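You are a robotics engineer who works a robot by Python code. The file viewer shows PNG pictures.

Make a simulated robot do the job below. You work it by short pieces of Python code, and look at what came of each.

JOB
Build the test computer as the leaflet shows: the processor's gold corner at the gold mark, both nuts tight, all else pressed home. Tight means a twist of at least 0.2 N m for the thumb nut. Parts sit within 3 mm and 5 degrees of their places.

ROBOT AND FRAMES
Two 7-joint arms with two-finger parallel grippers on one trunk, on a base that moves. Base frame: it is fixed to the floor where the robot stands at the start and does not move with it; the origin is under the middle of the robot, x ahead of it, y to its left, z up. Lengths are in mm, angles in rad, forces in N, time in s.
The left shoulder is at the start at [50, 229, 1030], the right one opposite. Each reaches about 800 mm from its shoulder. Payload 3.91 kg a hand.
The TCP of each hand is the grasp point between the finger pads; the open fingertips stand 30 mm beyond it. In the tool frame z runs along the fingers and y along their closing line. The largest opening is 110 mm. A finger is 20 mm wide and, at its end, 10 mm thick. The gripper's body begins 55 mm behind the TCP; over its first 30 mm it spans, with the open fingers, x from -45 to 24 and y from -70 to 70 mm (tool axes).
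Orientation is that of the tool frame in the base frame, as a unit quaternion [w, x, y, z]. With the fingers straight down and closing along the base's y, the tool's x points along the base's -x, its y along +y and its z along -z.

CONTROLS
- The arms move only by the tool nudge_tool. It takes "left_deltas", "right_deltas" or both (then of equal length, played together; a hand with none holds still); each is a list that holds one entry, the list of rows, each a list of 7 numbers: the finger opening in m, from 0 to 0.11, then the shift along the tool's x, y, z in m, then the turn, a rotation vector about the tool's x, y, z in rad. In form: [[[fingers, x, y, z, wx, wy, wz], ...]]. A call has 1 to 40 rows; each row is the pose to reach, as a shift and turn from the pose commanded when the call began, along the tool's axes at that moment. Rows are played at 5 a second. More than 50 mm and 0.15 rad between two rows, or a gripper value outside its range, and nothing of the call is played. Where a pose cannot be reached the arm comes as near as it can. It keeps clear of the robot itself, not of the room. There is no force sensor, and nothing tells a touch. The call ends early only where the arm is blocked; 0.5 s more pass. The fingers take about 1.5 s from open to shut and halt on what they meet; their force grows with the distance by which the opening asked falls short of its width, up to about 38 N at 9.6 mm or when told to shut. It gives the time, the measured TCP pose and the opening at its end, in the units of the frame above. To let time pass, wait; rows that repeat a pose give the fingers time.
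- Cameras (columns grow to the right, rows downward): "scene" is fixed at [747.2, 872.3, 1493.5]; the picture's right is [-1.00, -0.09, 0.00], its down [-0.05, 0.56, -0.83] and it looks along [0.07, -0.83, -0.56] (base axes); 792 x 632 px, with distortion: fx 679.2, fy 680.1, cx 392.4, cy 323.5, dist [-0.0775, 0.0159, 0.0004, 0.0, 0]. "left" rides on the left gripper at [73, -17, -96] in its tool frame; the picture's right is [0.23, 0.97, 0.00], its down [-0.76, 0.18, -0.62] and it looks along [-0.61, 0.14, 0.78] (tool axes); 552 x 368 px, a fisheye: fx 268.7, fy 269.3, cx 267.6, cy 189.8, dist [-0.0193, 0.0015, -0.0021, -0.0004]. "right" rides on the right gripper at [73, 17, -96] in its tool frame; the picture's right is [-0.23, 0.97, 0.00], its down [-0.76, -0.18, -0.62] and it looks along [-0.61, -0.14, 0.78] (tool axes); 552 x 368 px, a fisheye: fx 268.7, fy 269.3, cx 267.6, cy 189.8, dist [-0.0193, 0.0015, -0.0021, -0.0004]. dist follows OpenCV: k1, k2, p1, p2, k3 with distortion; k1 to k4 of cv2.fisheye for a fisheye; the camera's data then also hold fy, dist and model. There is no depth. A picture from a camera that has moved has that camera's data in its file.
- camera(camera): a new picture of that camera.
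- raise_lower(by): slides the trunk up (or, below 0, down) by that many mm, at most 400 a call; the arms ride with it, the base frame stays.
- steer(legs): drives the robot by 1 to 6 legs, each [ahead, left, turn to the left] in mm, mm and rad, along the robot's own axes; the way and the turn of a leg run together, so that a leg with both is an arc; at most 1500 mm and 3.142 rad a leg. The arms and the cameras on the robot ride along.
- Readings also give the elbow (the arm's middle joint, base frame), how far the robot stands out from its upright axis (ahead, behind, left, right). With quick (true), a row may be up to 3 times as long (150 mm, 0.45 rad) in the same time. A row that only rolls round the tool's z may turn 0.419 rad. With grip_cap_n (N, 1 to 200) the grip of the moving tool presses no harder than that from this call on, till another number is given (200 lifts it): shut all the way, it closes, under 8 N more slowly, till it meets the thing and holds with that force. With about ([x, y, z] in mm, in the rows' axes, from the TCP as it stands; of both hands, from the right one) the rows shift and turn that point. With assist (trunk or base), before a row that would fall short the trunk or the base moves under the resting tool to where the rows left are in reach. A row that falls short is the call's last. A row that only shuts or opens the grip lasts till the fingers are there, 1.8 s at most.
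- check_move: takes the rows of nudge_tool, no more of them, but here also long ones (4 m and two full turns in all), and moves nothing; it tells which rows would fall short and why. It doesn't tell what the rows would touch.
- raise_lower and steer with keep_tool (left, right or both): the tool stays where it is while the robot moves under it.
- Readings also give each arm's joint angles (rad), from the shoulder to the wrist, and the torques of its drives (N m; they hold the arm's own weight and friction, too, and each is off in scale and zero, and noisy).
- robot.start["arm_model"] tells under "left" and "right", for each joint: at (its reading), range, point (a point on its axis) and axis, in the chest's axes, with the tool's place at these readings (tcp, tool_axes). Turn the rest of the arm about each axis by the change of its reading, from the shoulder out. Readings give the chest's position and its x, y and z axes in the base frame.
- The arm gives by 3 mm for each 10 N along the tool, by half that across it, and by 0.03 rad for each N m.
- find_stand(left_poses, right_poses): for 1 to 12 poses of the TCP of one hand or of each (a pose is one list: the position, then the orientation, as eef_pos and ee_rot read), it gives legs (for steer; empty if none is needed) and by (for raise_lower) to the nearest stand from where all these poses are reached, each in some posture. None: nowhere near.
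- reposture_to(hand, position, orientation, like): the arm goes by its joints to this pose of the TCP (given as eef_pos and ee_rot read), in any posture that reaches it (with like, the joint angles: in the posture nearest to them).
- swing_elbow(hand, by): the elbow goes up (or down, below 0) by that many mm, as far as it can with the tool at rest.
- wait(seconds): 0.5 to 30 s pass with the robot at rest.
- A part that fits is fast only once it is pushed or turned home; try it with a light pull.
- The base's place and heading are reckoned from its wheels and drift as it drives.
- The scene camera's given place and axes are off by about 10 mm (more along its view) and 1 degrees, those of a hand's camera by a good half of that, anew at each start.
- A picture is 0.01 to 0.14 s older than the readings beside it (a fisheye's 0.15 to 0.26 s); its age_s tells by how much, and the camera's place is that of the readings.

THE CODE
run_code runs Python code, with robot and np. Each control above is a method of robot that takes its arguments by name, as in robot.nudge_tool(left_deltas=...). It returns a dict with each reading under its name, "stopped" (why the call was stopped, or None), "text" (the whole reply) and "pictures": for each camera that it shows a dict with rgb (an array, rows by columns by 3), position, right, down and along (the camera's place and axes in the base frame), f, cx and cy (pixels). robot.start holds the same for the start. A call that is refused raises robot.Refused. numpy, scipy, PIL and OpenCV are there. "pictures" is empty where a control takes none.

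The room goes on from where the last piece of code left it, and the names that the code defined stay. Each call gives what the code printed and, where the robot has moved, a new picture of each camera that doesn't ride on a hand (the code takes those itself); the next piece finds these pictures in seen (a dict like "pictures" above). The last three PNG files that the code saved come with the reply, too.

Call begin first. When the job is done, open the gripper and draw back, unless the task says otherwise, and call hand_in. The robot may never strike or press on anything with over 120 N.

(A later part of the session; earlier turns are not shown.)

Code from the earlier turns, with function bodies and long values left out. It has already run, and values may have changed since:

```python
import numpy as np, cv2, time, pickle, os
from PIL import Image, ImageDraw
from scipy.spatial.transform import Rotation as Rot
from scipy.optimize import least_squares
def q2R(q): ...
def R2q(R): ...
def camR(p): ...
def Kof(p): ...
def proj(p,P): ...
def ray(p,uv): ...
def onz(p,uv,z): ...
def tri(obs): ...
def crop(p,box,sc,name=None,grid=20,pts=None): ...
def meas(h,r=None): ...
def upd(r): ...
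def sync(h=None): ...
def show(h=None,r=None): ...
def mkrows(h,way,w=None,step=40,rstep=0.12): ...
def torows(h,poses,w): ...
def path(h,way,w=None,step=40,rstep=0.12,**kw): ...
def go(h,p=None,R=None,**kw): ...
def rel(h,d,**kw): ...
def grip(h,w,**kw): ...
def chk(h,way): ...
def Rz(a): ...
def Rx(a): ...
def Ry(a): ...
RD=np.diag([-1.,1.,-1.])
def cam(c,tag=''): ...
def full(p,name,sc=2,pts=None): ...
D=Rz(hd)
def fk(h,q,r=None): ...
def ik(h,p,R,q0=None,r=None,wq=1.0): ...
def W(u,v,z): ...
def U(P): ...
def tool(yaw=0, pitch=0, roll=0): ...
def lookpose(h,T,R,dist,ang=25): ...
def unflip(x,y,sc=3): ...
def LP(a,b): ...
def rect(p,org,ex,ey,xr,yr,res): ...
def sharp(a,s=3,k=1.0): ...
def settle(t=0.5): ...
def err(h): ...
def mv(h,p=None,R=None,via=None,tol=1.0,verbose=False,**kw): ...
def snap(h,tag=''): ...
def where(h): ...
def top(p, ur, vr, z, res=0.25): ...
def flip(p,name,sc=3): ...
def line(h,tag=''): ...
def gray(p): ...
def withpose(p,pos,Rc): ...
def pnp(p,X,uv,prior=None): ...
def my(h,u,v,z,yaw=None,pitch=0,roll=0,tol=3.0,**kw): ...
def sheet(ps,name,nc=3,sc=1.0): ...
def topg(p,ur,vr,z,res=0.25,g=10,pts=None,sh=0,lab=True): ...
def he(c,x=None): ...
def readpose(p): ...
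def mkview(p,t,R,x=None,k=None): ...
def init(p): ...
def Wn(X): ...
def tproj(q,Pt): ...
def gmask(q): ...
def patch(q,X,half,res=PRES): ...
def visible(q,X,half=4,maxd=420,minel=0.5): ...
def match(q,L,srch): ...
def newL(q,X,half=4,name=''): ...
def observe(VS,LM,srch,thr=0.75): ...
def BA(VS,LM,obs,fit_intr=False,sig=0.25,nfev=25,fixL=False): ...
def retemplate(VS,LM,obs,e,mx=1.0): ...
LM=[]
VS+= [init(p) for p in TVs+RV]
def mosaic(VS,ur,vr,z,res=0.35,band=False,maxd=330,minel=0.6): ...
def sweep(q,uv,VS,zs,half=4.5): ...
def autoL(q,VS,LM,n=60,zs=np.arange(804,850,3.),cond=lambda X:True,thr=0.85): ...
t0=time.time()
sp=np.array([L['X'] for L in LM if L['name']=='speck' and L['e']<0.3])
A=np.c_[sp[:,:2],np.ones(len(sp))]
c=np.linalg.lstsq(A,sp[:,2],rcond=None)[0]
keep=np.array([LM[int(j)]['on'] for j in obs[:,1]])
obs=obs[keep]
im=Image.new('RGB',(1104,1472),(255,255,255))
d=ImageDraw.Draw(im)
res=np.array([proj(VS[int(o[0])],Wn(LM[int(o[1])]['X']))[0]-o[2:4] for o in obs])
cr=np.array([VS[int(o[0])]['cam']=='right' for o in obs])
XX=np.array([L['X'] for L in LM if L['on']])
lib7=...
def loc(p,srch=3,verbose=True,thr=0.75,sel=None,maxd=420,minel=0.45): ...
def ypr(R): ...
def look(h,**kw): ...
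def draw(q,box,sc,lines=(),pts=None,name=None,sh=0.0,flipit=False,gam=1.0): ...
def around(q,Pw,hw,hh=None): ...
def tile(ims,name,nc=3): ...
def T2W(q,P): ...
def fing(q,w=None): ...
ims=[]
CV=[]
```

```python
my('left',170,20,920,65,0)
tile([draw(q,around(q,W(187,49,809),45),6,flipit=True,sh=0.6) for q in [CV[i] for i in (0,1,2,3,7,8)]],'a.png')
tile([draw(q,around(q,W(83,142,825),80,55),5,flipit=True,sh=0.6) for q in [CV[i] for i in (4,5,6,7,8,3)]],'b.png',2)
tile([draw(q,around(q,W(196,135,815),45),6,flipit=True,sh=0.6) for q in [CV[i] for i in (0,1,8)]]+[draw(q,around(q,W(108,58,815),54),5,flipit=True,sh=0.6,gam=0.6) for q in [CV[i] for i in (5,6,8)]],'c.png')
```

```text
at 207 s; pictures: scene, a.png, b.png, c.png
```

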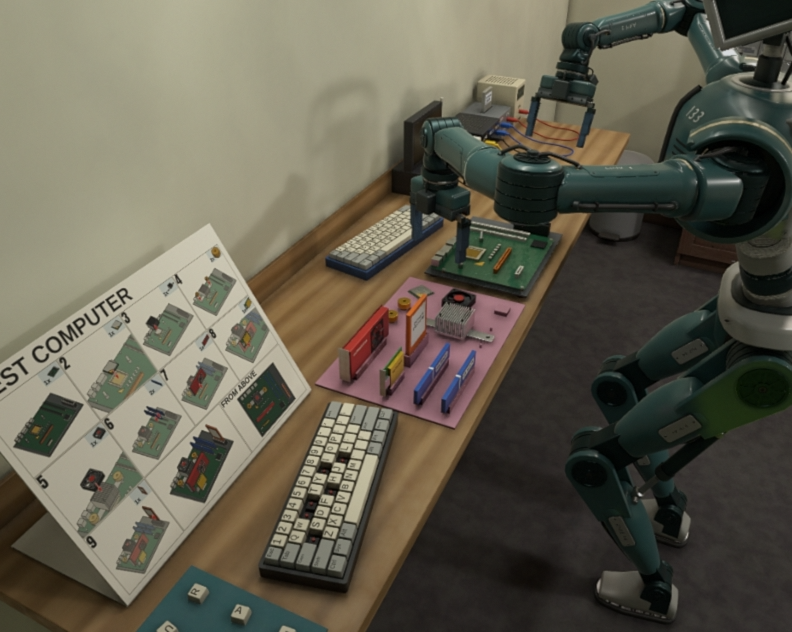

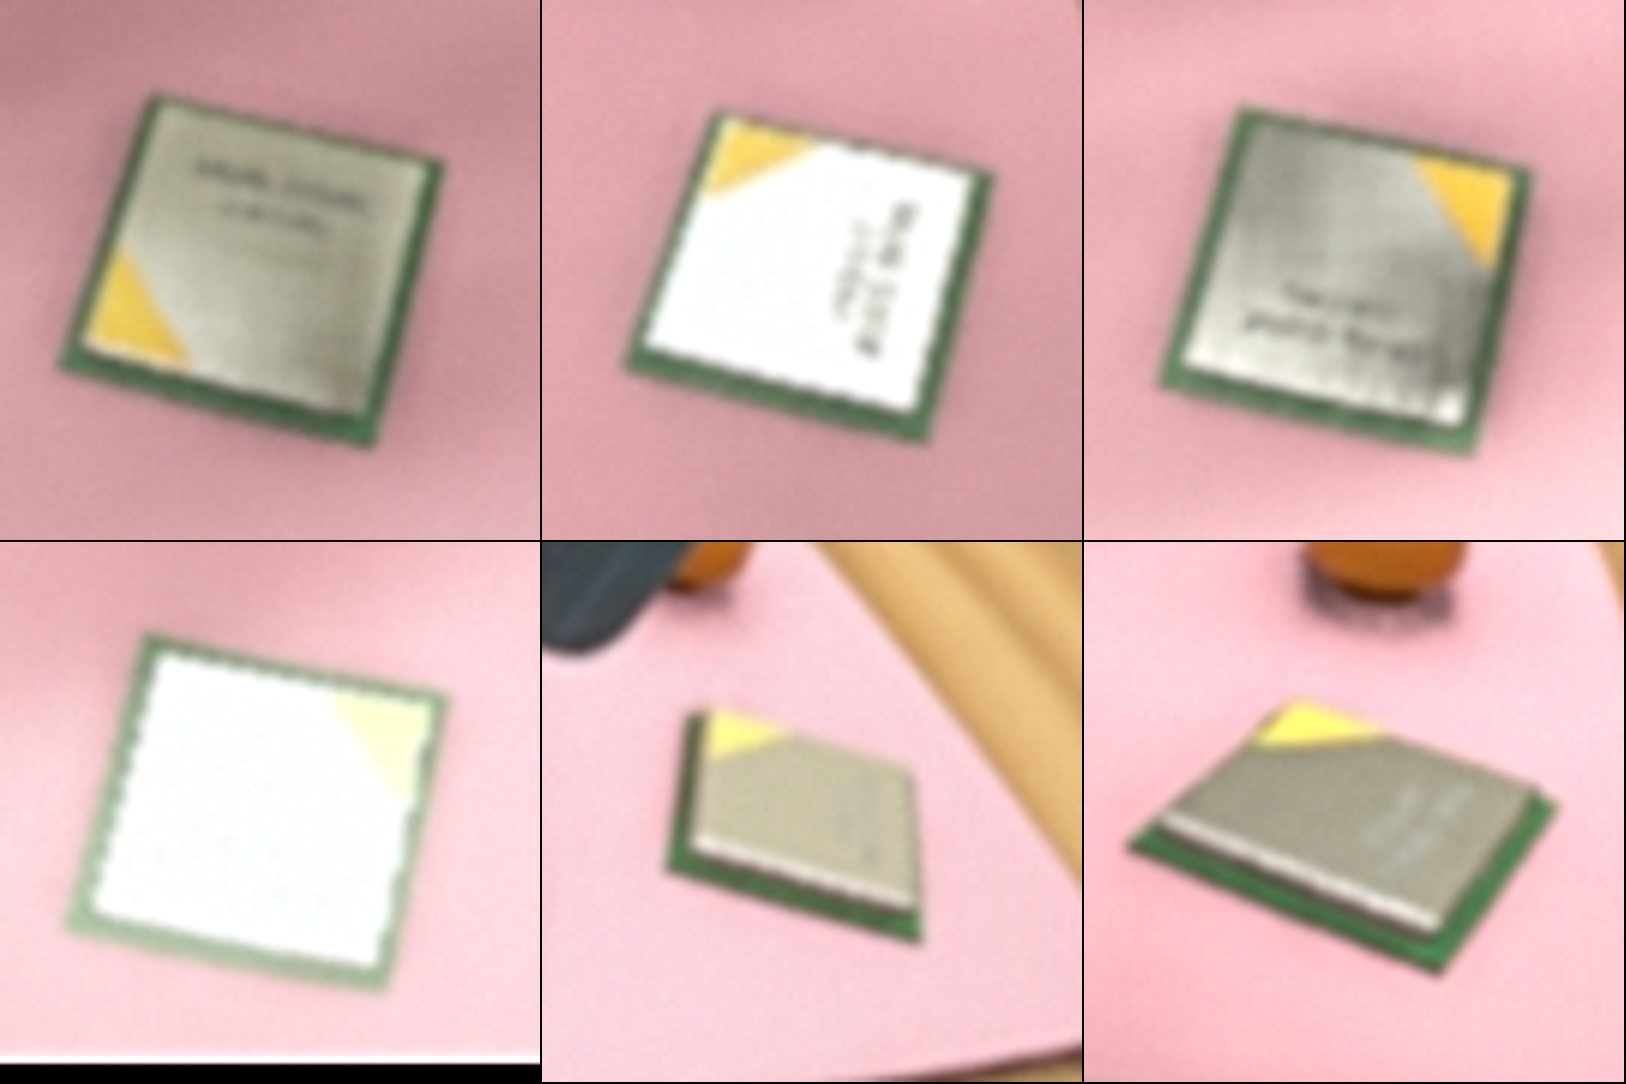

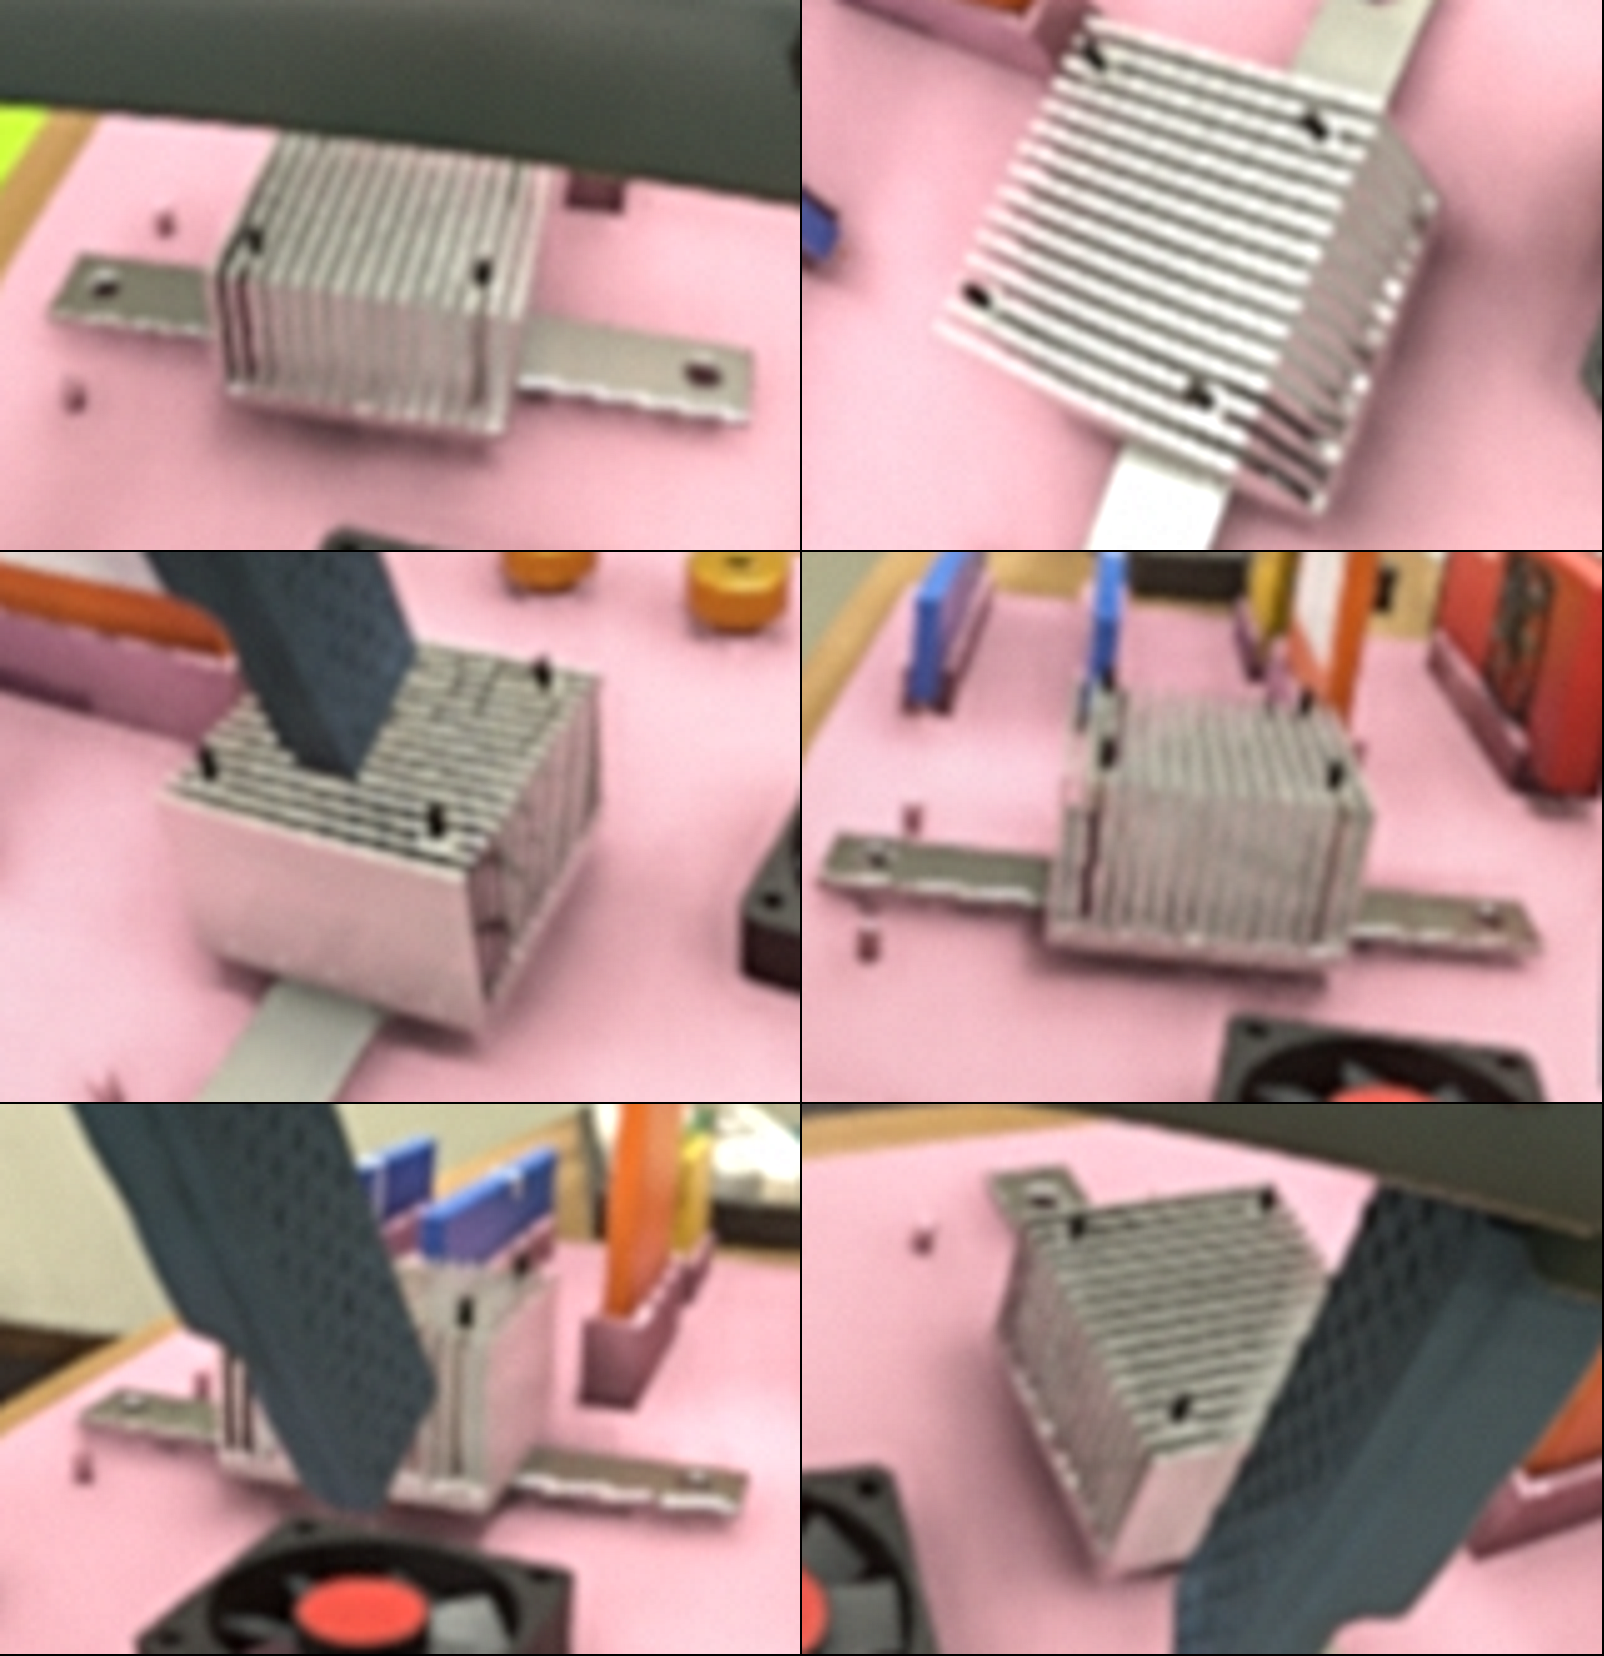

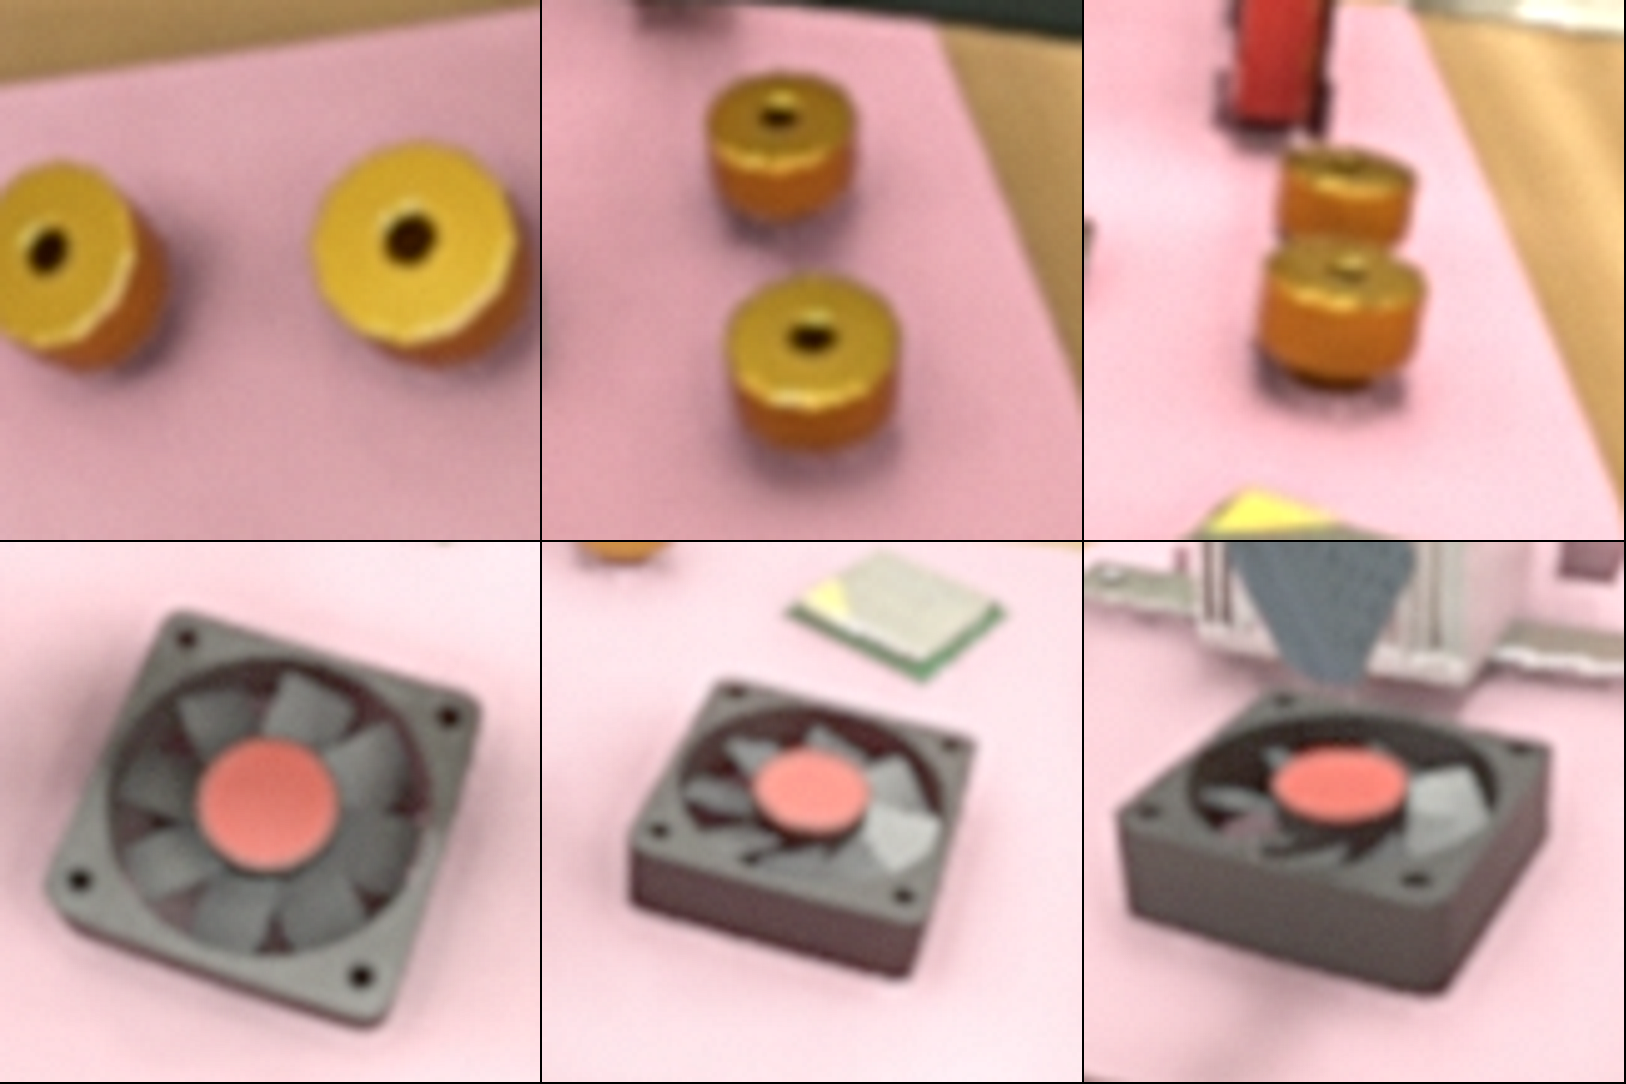

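```python
lib8=r'''
from scipy.ndimage import map_coordinates, gaussian_filter1d
def frame(u,v,z,yaw=0,rx=0,ry=0):
    return W(u,v,z), D@Rz(np.radians(yaw))@Ry(np.radians(ry))@Rx(np.radians(rx))
def boxE(F,x0,x1,y0,y1,z0,z1,mode='sil'):
    c,R=F; E=[]; b=[(x0,x1),(y0,y1),(z0,z1)]
    for ax in range(3):
        a1,a2=[k for k in range(3) if k!=ax]
        for s1 in (0,1):
            for s2 in (0,1):
                p=np.zeros((2,3)); p[:,ax]=b[ax]; p[:,a1]=b[a1][s1]; p[:,a2]=b[a2][s2]
                istop=(a2==2 and s2==1)
                if mode=='top' and not istop: continue
                E.append(dict(a=c+R@p[0],b=c+R@p[1],n=(R[:,a1]*(2*s1-1),R[:,a2]*(2*s2-1)),mode=mode,box=(c,R,b)))
    return E
def segE(F,a,b,n=None):
    c,R=F; return [dict(a=c+R@np.array(a,float),b=c+R@np.array(b,float),n=None if n is None else (R@np.array(n,float),)*2,mode='all',box=None)]
def circE(F,x,y,z,r,n=16,side=0):
    c,R=F; E=[]
    for k in range(n):
        a0,a1,am=[2*np.pi*(k+d)/n for d in (0,1,.5)]; rr=r/np.cos(np.pi/n)**(2/3)
        nn=None if side==0 else (R@np.array([np.cos(am),np.sin(am),0]),R@np.array([0,0,side]))
        E.append(dict(a=c+R@np.array([x+rr*np.cos(a0),y+rr*np.sin(a0),z]),b=c+R@np.array([x+rr*np.cos(a1),y+rr*np.sin(a1),z]),n=nn,mode='all' if side==0 else 'sil',box=None,arc=True))
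    return E
def evis(q,e):
    if e['n'] is None: return True
    d=q['position']-(e['a']+e['b'])/2; f=[d@n>0 for n in e['n']]
    return (f[0]!=f[1]) if e['mode']=='sil' else (f[0] or f[1])
def hidden(q,P,boxes,own):
    hid=np.zeros(len(P),bool)
    for bx in boxes:
        if own is not None and bx[2] is own[2]: continue
        c,R,b=bx; o=(P-c)@R; d=(q['position']-P)@R; d=d/np.linalg.norm(d,axis=1)[:,None]; d[np.abs(d)<1e-9]=1e-9
        b=np.array(b); t0=(b[:,0]-o)/d; t1=(b[:,1]-o)/d; tn=np.minimum(t0,t1).max(1); tf=np.maximum(t0,t1).min(1)
        hid|=(tf>tn+0.3)&(tf>0.5)
    return hid
def fingerboxes(q):
    w=q['w']/2; out=[]
    for s in (-1,1):
        for z0,z1,t in [(-60,2,21),(2,31,11.5)]:
            out.append((q['t'],q['Rt'],[(-11,11),tuple(sorted((s*(w-0.5),s*(w+t)))),(z0,z1)]))
    return out
def bodymask(q):
    b=q['raw']
    if 'bm' not in b:
        m=np.zeros((368,552),np.uint8); cv2.circle(m,(268,190),282,1,-1); m[:3]=0; m[:,:3]=0; m[:,-3:]=0
        poly=np.array([(20,230),(60,205),(100,222),(200,246),(300,261),(440,264),(475,330),(480,368),(20,368)]) if q['cam']=='left' else np.array([(500,215),(440,218),(350,245),(250,260),(100,262),(70,330),(70,368),(520,368)])
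        cv2.fillPoly(m,[poly.astype(np.int32)],0); b['bm']=m
    return b['bm']
def samples(q,E,occ=(),sp=3.):
    boxes=list({id(e['box'][2]):e['box'] for e in E if e['box'] is not None}.values())+list(occ)+fingerboxes(q); S=[]
    for k,e in enumerate(E):
        if e.get('skip') or not evis(q,e): continue
        uv=proj(q,[e['a'],e['b']]); L=np.linalg.norm(uv[1]-uv[0])
        if e.get('arc'): ts=np.array([.5])
        elif L<7: continue
        else: ts=np.linspace(3/L,1-3/L,max(1,int((L-6)/sp)+1))
        P=e['a']+ts[:,None]*(e['b']-e['a']); uv=np.round(proj(q,P)).astype(int)
        ok=(uv[:,0]>3)&(uv[:,0]<548)&(uv[:,1]>3)&(uv[:,1]<364); ok[ok]=bodymask(q)[uv[ok,1],uv[ok,0]]>0
        ok&=~hidden(q,P,boxes,e['box'])
        S+=[(k,t) for t in ts[ok]]
    return S
def fitE(qs,model,x0,free,rad=(4,2.5,1.6),occ=(),prior=None,verbose=True,gam=1.0):
    x=dict(x0); xi=dict(x0)
    mod=(lambda x,q: model(x,q)) if model.__code__.co_argcount==2 else (lambda x,q: model(x))
    for r in rad:
        data=[]
        for q in qs:
            E=mod(x,q); S=samples(q,E,occ(q) if callable(occ) else occ)
            if not S: continue
            ks=np.array([s[0] for s in S]); ts=np.array([s[1] for s in S])[:,None]
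            A=np.array([E[k]['a'] for k in ks]); B=np.array([E[k]['b'] for k in ks]); P=A+ts*(B-A)
            uv=proj(q,P); tg=proj(q,P+0.01*(B-A))-uv; tg/=np.linalg.norm(tg,axis=1)[:,None]; nr=np.c_[-tg[:,1],tg[:,0]]
            s=np.arange(-r-1.5,r+1.51,0.2); prof=0
            for a in (-1,0,1):
                pp=uv[:,None]+s[None,:,None]*nr[:,None]+a*tg[:,None]
                im=255*(q['rgb']/255.)**gam
                prof=prof+np.stack([map_coordinates(im[...,c],[pp[...,1],pp[...,0]],order=1,mode='nearest') for c in range(3)],-1)/3
            g=np.linalg.norm(gaussian_filter1d(prof,3,axis=1,order=1,mode='nearest'),axis=2)*5
            pk=np.zeros_like(g,bool); pk[:,1:-1]=(g[:,1:-1]>=g[:,:-2])&(g[:,1:-1]>g[:,2:]); pk&=(np.abs(s)<=r)
            sc=g*pk*np.exp(-0.5*(s/r)**2); j=np.clip(sc.argmax(1),1,len(s)-2); ii=np.arange(len(j)); ok=sc[ii,j]>3
            off=s[j]+0.2*0.5*(g[ii,j-1]-g[ii,j+1])/np.minimum(g[ii,j-1]-2*g[ii,j]+g[ii,j+1],-1e-6)
            data.append((q,ks[ok],ts[ok],(uv+off[:,None]*nr)[ok],nr[ok],np.minimum(g[ii,j][ok]/15,1)))
        def f(v):
            y=dict(x); y.update(zip(free,v)); out=[]
            for q,ks,ts,uv,nr,w in data:
                if not len(ks): continue
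                E=mod(y,q); A=np.array([e['a'] for e in E])[ks]; B=np.array([e['b'] for e in E])[ks]
                out.append(((proj(q,A+ts*(B-A))-uv)*nr).sum(1)*w)
            out.append([(y[k]-xi[k])*(prior or {}).get(k,0.02) for k in free])
            return np.concatenate(out)
        s=least_squares(f,[x[k] for k in free],loss='soft_l1',f_scale=0.3,diff_step=None,x_scale=1.0); x.update(zip(free,s.x))
    if verbose:
        sd=np.sqrt(np.diag(np.linalg.pinv(s.jac.T@s.jac)))*0.6
        print('fit n',len(s.fun),'med %.2f'%np.median(np.abs(s.fun)),' '.join('%s=%.2f(%.2f)'%(k,x[k],d) for k,d in zip(free,sd)))
    return x
def showE(q,E,hw=45,sc=6,hh=None,ctr=None,gam=1.0,occ=(),extra=()):
    P=np.array([e['a'] for e in E]+[e['b'] for e in E]); ctr=P.mean(0) if ctr is None else ctr; box=around(q,ctr,hw,hh)
    im=draw(q,box,sc,list(extra),sh=0.5,gam=gam); d=ImageDraw.Draw(im)
    for k,t in samples(q,E,occ,sp=1.5):
        X,Y=(proj(q,E[k]['a']+t*(E[k]['b']-E[k]['a']))[0]-box[:2]+.5)*sc; d.ellipse([X-1,Y-1,X+1,Y+1],fill=(0,255,255))
    return im.rotate(180)
'''
open('lib8.py','w').write(lib8); exec(lib8)
def cpuM(x):
    F=frame(x['u'],x['v'],x['z'],x['yaw'],x.get('rx',0),x.get('ry',0)); a=x['a']; b=x['b']
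    return boxE(F,-a,a,-a,a,0,x['t'])+boxE(F,-b,b,-b,b,x['t'],x['h'])
qs=[CV[i] for i in (0,1,2,3,5,7,8)]
cpu=fitE(qs,cpuM,dict(u=187.5,v=49.5,z=807,yaw=-27,a=18.75,b=16.3,t=1.3,h=4.2),['u','v','z','yaw'],rad=(4,2.5))
cpu=fitE(qs,cpuM,cpu,['u','v','z','yaw','a','b','t','h'],rad=(2,1.5,1.5))
tile([showE(q,cpuM(cpu)) for q in qs],'a.png')
```

```text
fit n 696 med 0.32 u=187.96(0.04) v=49.35(0.04) z=805.33(0.08) yaw=-27.06(0.16)
fit n 713 med 0.19 u=187.96(0.03) v=49.34(0.04) z=805.04(0.12) yaw=-27.07(0.14) a=18.62(0.04) b=15.89(0.05) t=2.63(0.17) h=4.18(0.17)
at 207 s; pictures: a.png
```

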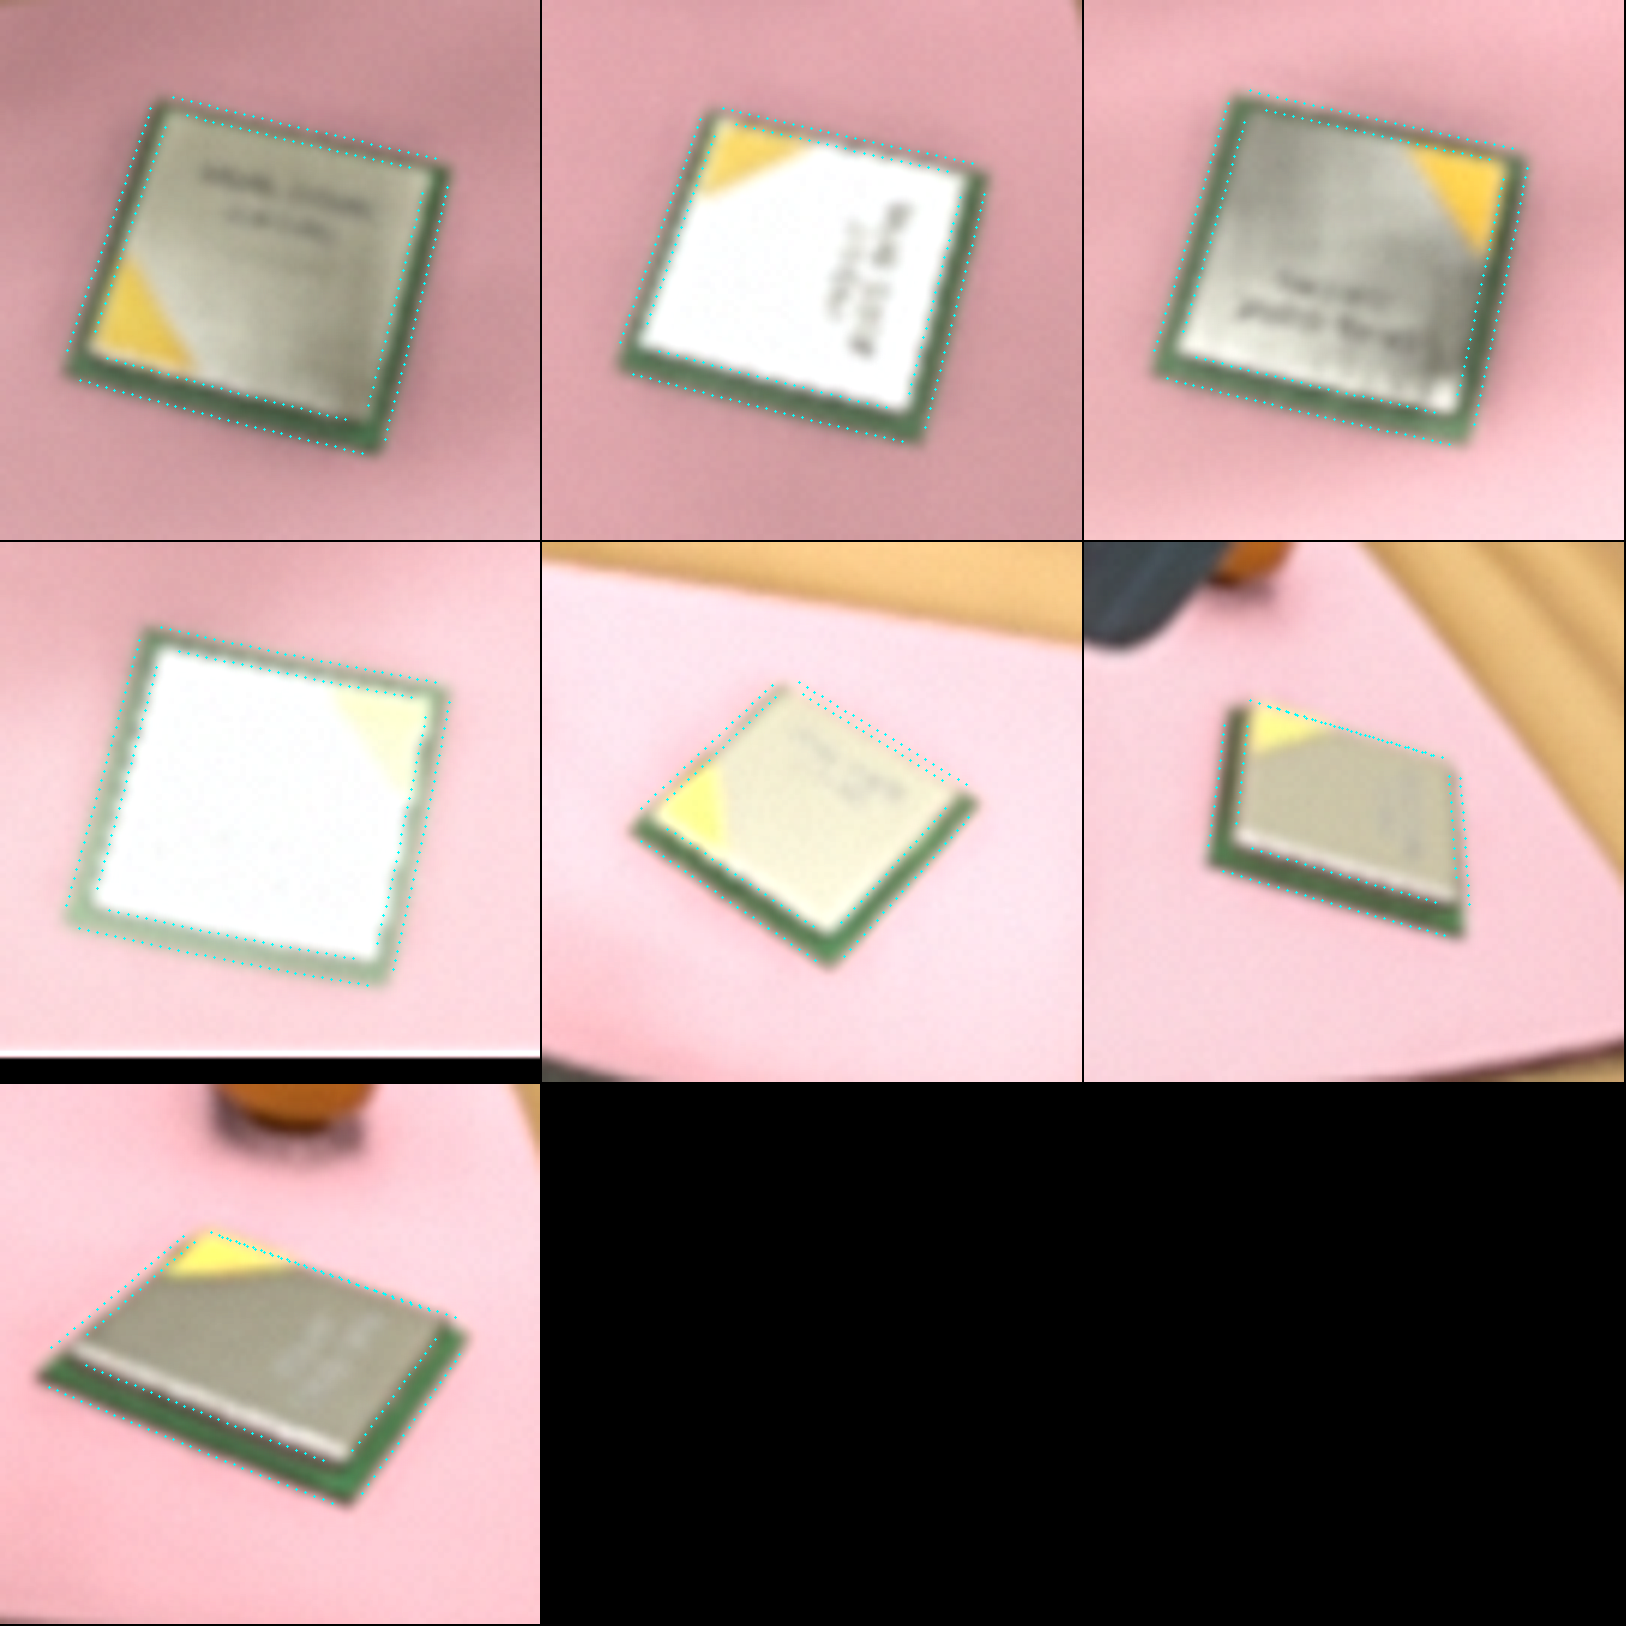

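```python
my('left',150,130,1010,45)
SV=[]
for u,v,z,yaw,pi in [(146,-120,895,-270,0),(146,-150,895,-280,25),(146,-110,895,-180,0),(146,-110,895,-90,0),(146,-110,890,0,0),(115,-110,890,0,25),(70,-100,890,0,10)]:
    if len(SV)==0: my('right',146,-200,930,-270,0)
    my('right',u,v,z,yaw,pi); SV.append(look('right'))
tile([draw(q,around(q,W(146,-110,823),45),6,flipit=True,sh=0.4) for q in SV[:6]],'a.png')
tile([draw(q,around(q,W(146,vv,833),30),8,flipit=True,sh=0.4) for q in (SV[1],SV[5],SV[6]) for vv in (-49,-173)],'b.png')
sheet(SV,'c.png')
```

```text
loc right 75 n 90 e 0.14 uvz [ 147.26 -121.04  896.04] ypr [90.13  0.12 -0.07] vs read [-0.39 -0.48 -0.59]
loc right 76 n 75 e 0.19 uvz [ 145.93 -149.83  894.48] ypr [79.86 24.97  0.19] vs read [0.04 0.01 0.48]
loc right 77 n 64 e 0.31 uvz [ 145.35 -109.73  894.1 ] ypr [179.79   0.2    0.25] vs read [-0.5  -0.15 -0.44]
loc right 78 n 77 e 0.23 uvz [ 145.06 -110.82  893.76] ypr [-90.41   0.22  -0.11] vs read [ 0.06 -0.31 -0.06]
loc right 79 n 55 e 0.26 uvz [ 145.07 -110.57  889.47] ypr [-0.29 -0.17 -0.07] vs read [ 0.14 -0.18  0.43]
loc right 80 n 42 e 0.25 uvz [ 114.89 -109.58  890.15] ypr [ 0.13 24.85  0.18] vs read [-0.18 -0.71  0.47]
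loc right 81 n 56 e 0.25 uvz [  71.24 -100.07  890.36] ypr [ 0.19 10.    0.03] vs read [0.5  0.51 0.08]
at 230 s; pictures: scene, a.png, b.png, c.png
```

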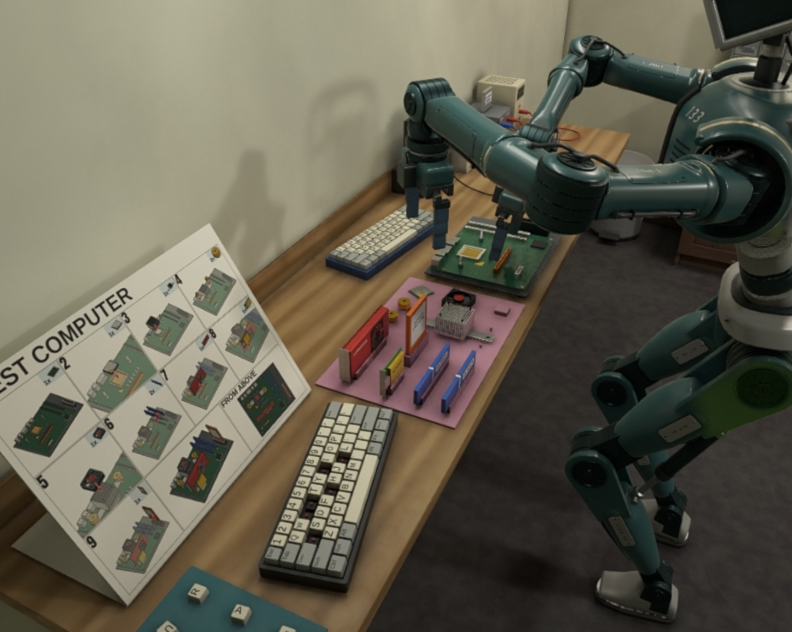

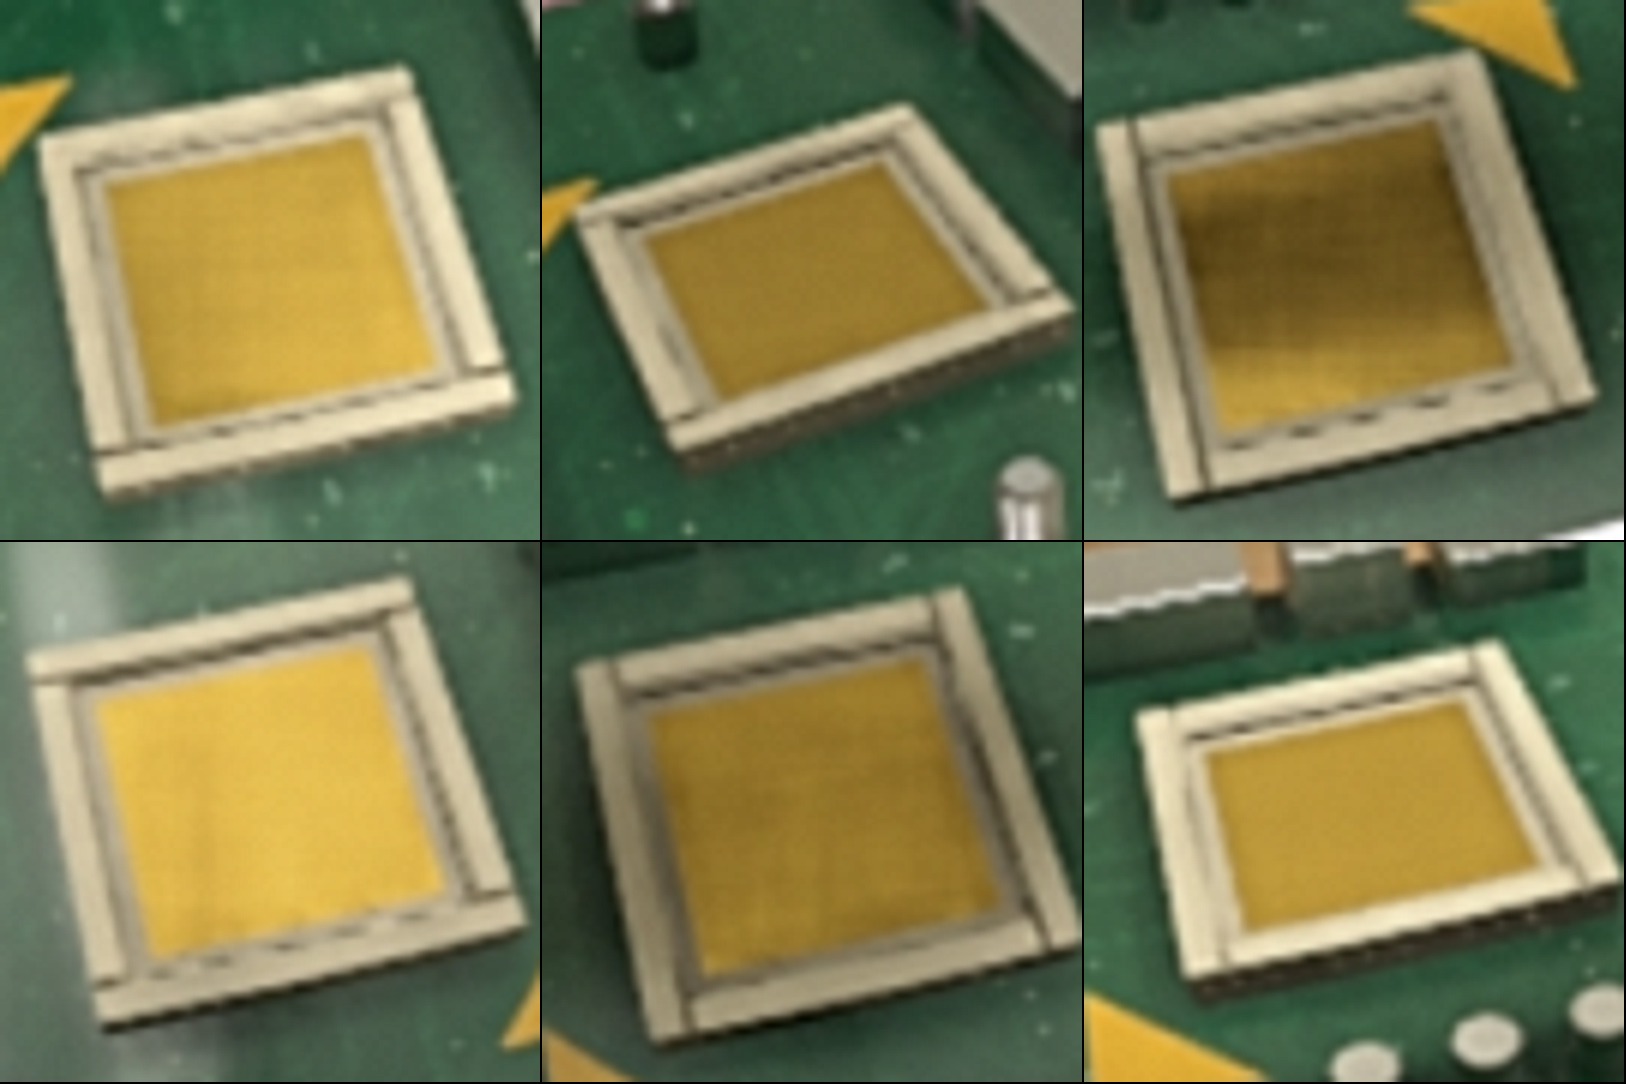

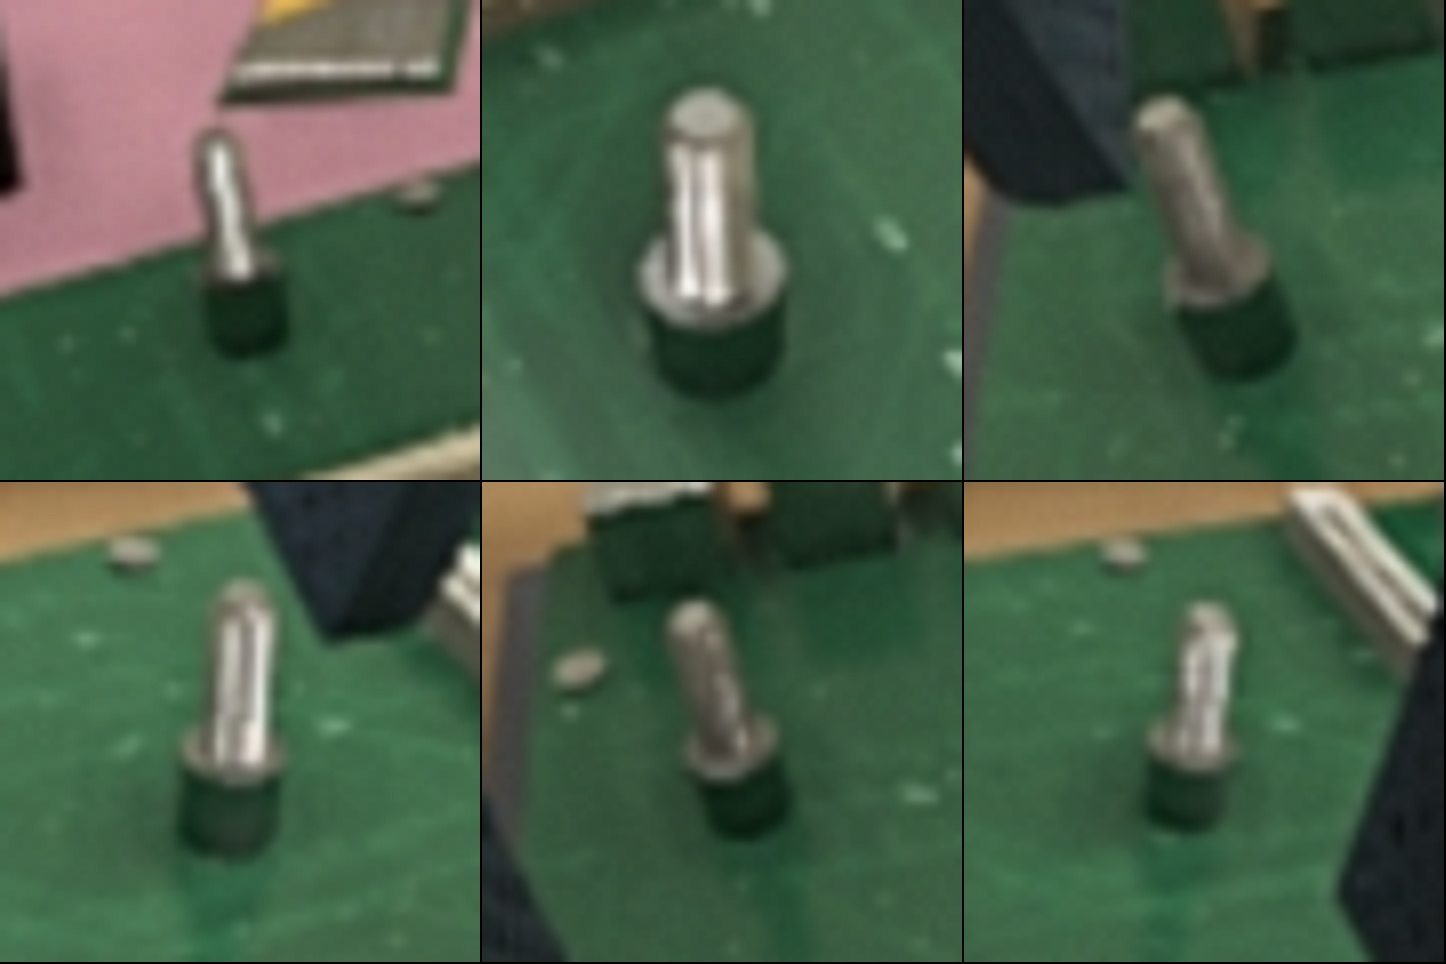

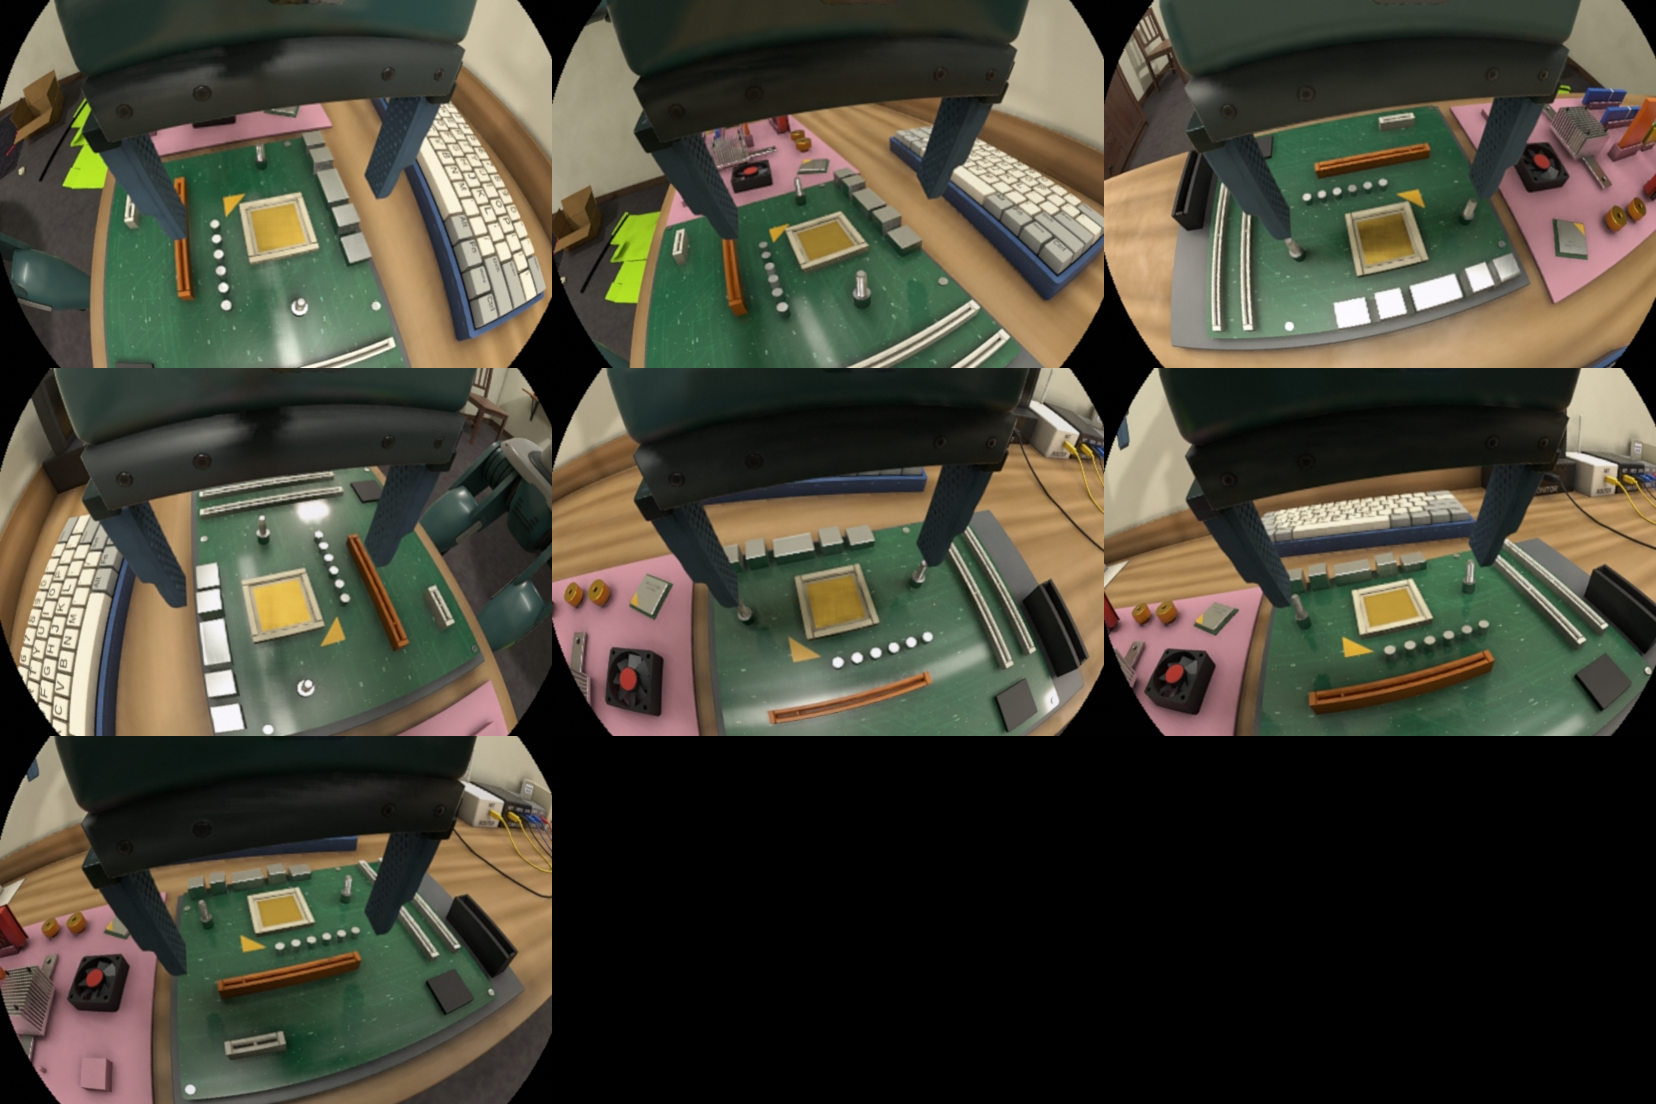

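```python
for u,v,z,yaw,pi in [(60,-90,890,0,0),(110,-90,890,0,0),(60,-230,900,0,0),(130,-230,900,0,0),(195,-230,900,0,0),(95,-280,905,0,0),(60,-270,905,-90,0),(130,-250,900,-90,0),(50,-100,890,-90,0),(50,-90,890,-180,0),(120,-230,905,-180,0),(40,-270,905,-180,0),(55,-240,905,-270,0),(130,-190,900,-270,0),(55,-70,890,-270,0)]:
    my('right',u,v,z,yaw,pi); SV.append(look('right'))
my('right',80,-200,960,-270,0); my('right',110,-330,960,-280,30)
sheet(SV[7:],'a.png')
```

```text
loc right 82 n 50 e 0.25 uvz [ 60.5  -88.52 889.44] ypr [ 0.17 -0.09 -0.19] vs read [ 0.65 -0.54 -0.29]
loc right 83 n 58 e 0.27 uvz [110.46 -90.18 892.16] ypr [ 0.46 -0.21  0.07] vs read [ 0.3  -0.63 -0.61]
loc right 84 n 49 e 0.22 uvz [  60.49 -229.93  901.37] ypr [-0.03 -0.14  0.05] vs read [-0.59  0.63 -0.59]
loc right 85 n 50 e 0.23 uvz [ 129.66 -228.74  900.72] ypr [0.03 0.15 0.39] vs read [1.45 0.14 0.27]
loc right 86 n 49 e 0.17 uvz [ 195.59 -229.14  900.12] ypr [ 0.07  0.23 -0.15] vs read [-0.17  0.35  0.09]
loc right 87 n 46 e 0.20 uvz [  96.16 -278.93  904.95] ypr [-0.23 -0.02  0.05] vs read [ 0.06  0.33 -0.18]
loc right 88 n 21 e 0.25 uvz [  61.89 -269.47  906.16] ypr [-89.81   0.16   0.11] vs read [ 0.3   0.69 -0.06]
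loc right 89 n 44 e 0.15 uvz [ 128.8  -248.7   899.25] ypr [-90.24   0.15  -0.03] vs read [-0.93 -0.29  0.83]
loc right 90 n 58 e 0.21 uvz [ 49.62 -98.91 891.26] ypr [-90.27  -0.12  -0.21] vs read [-0.4  -0.62 -0.14]
loc right 91 n 60 e 0.23 uvz [ 48.44 -89.76 890.32] ypr [179.89  -0.2   -0.17] vs read [-0.19  0.33 -0.32]
loc right 92 n 63 e 0.23 uvz [ 119.76 -230.5   906.59] ypr [179.92   0.16   0.03] vs read [-0.92  0.31  0.94]
loc right 93 n 57 e 0.15 uvz [  39.47 -271.02  907.32] ypr [179.88   0.12   0.02] vs read [-0.9  -0.29  1.4 ]
loc right 94 n 58 e 0.19 uvz [  54.79 -238.76  905.8 ] ypr [90.05  0.16  0.11] vs read [0.81 0.72 0.25]
loc right 95 n 79 e 0.17 uvz [ 132.48 -189.93  899.49] ypr [90.04  0.17  0.17] vs read [0.68 0.01 0.37]
loc right 96 n 62 e 0.21 uvz [ 53.79 -69.23 890.82] ypr [90.04  0.09  0.16] vs read [0.3  0.39 0.42]
at 273 s; pictures: scene, a.png
```

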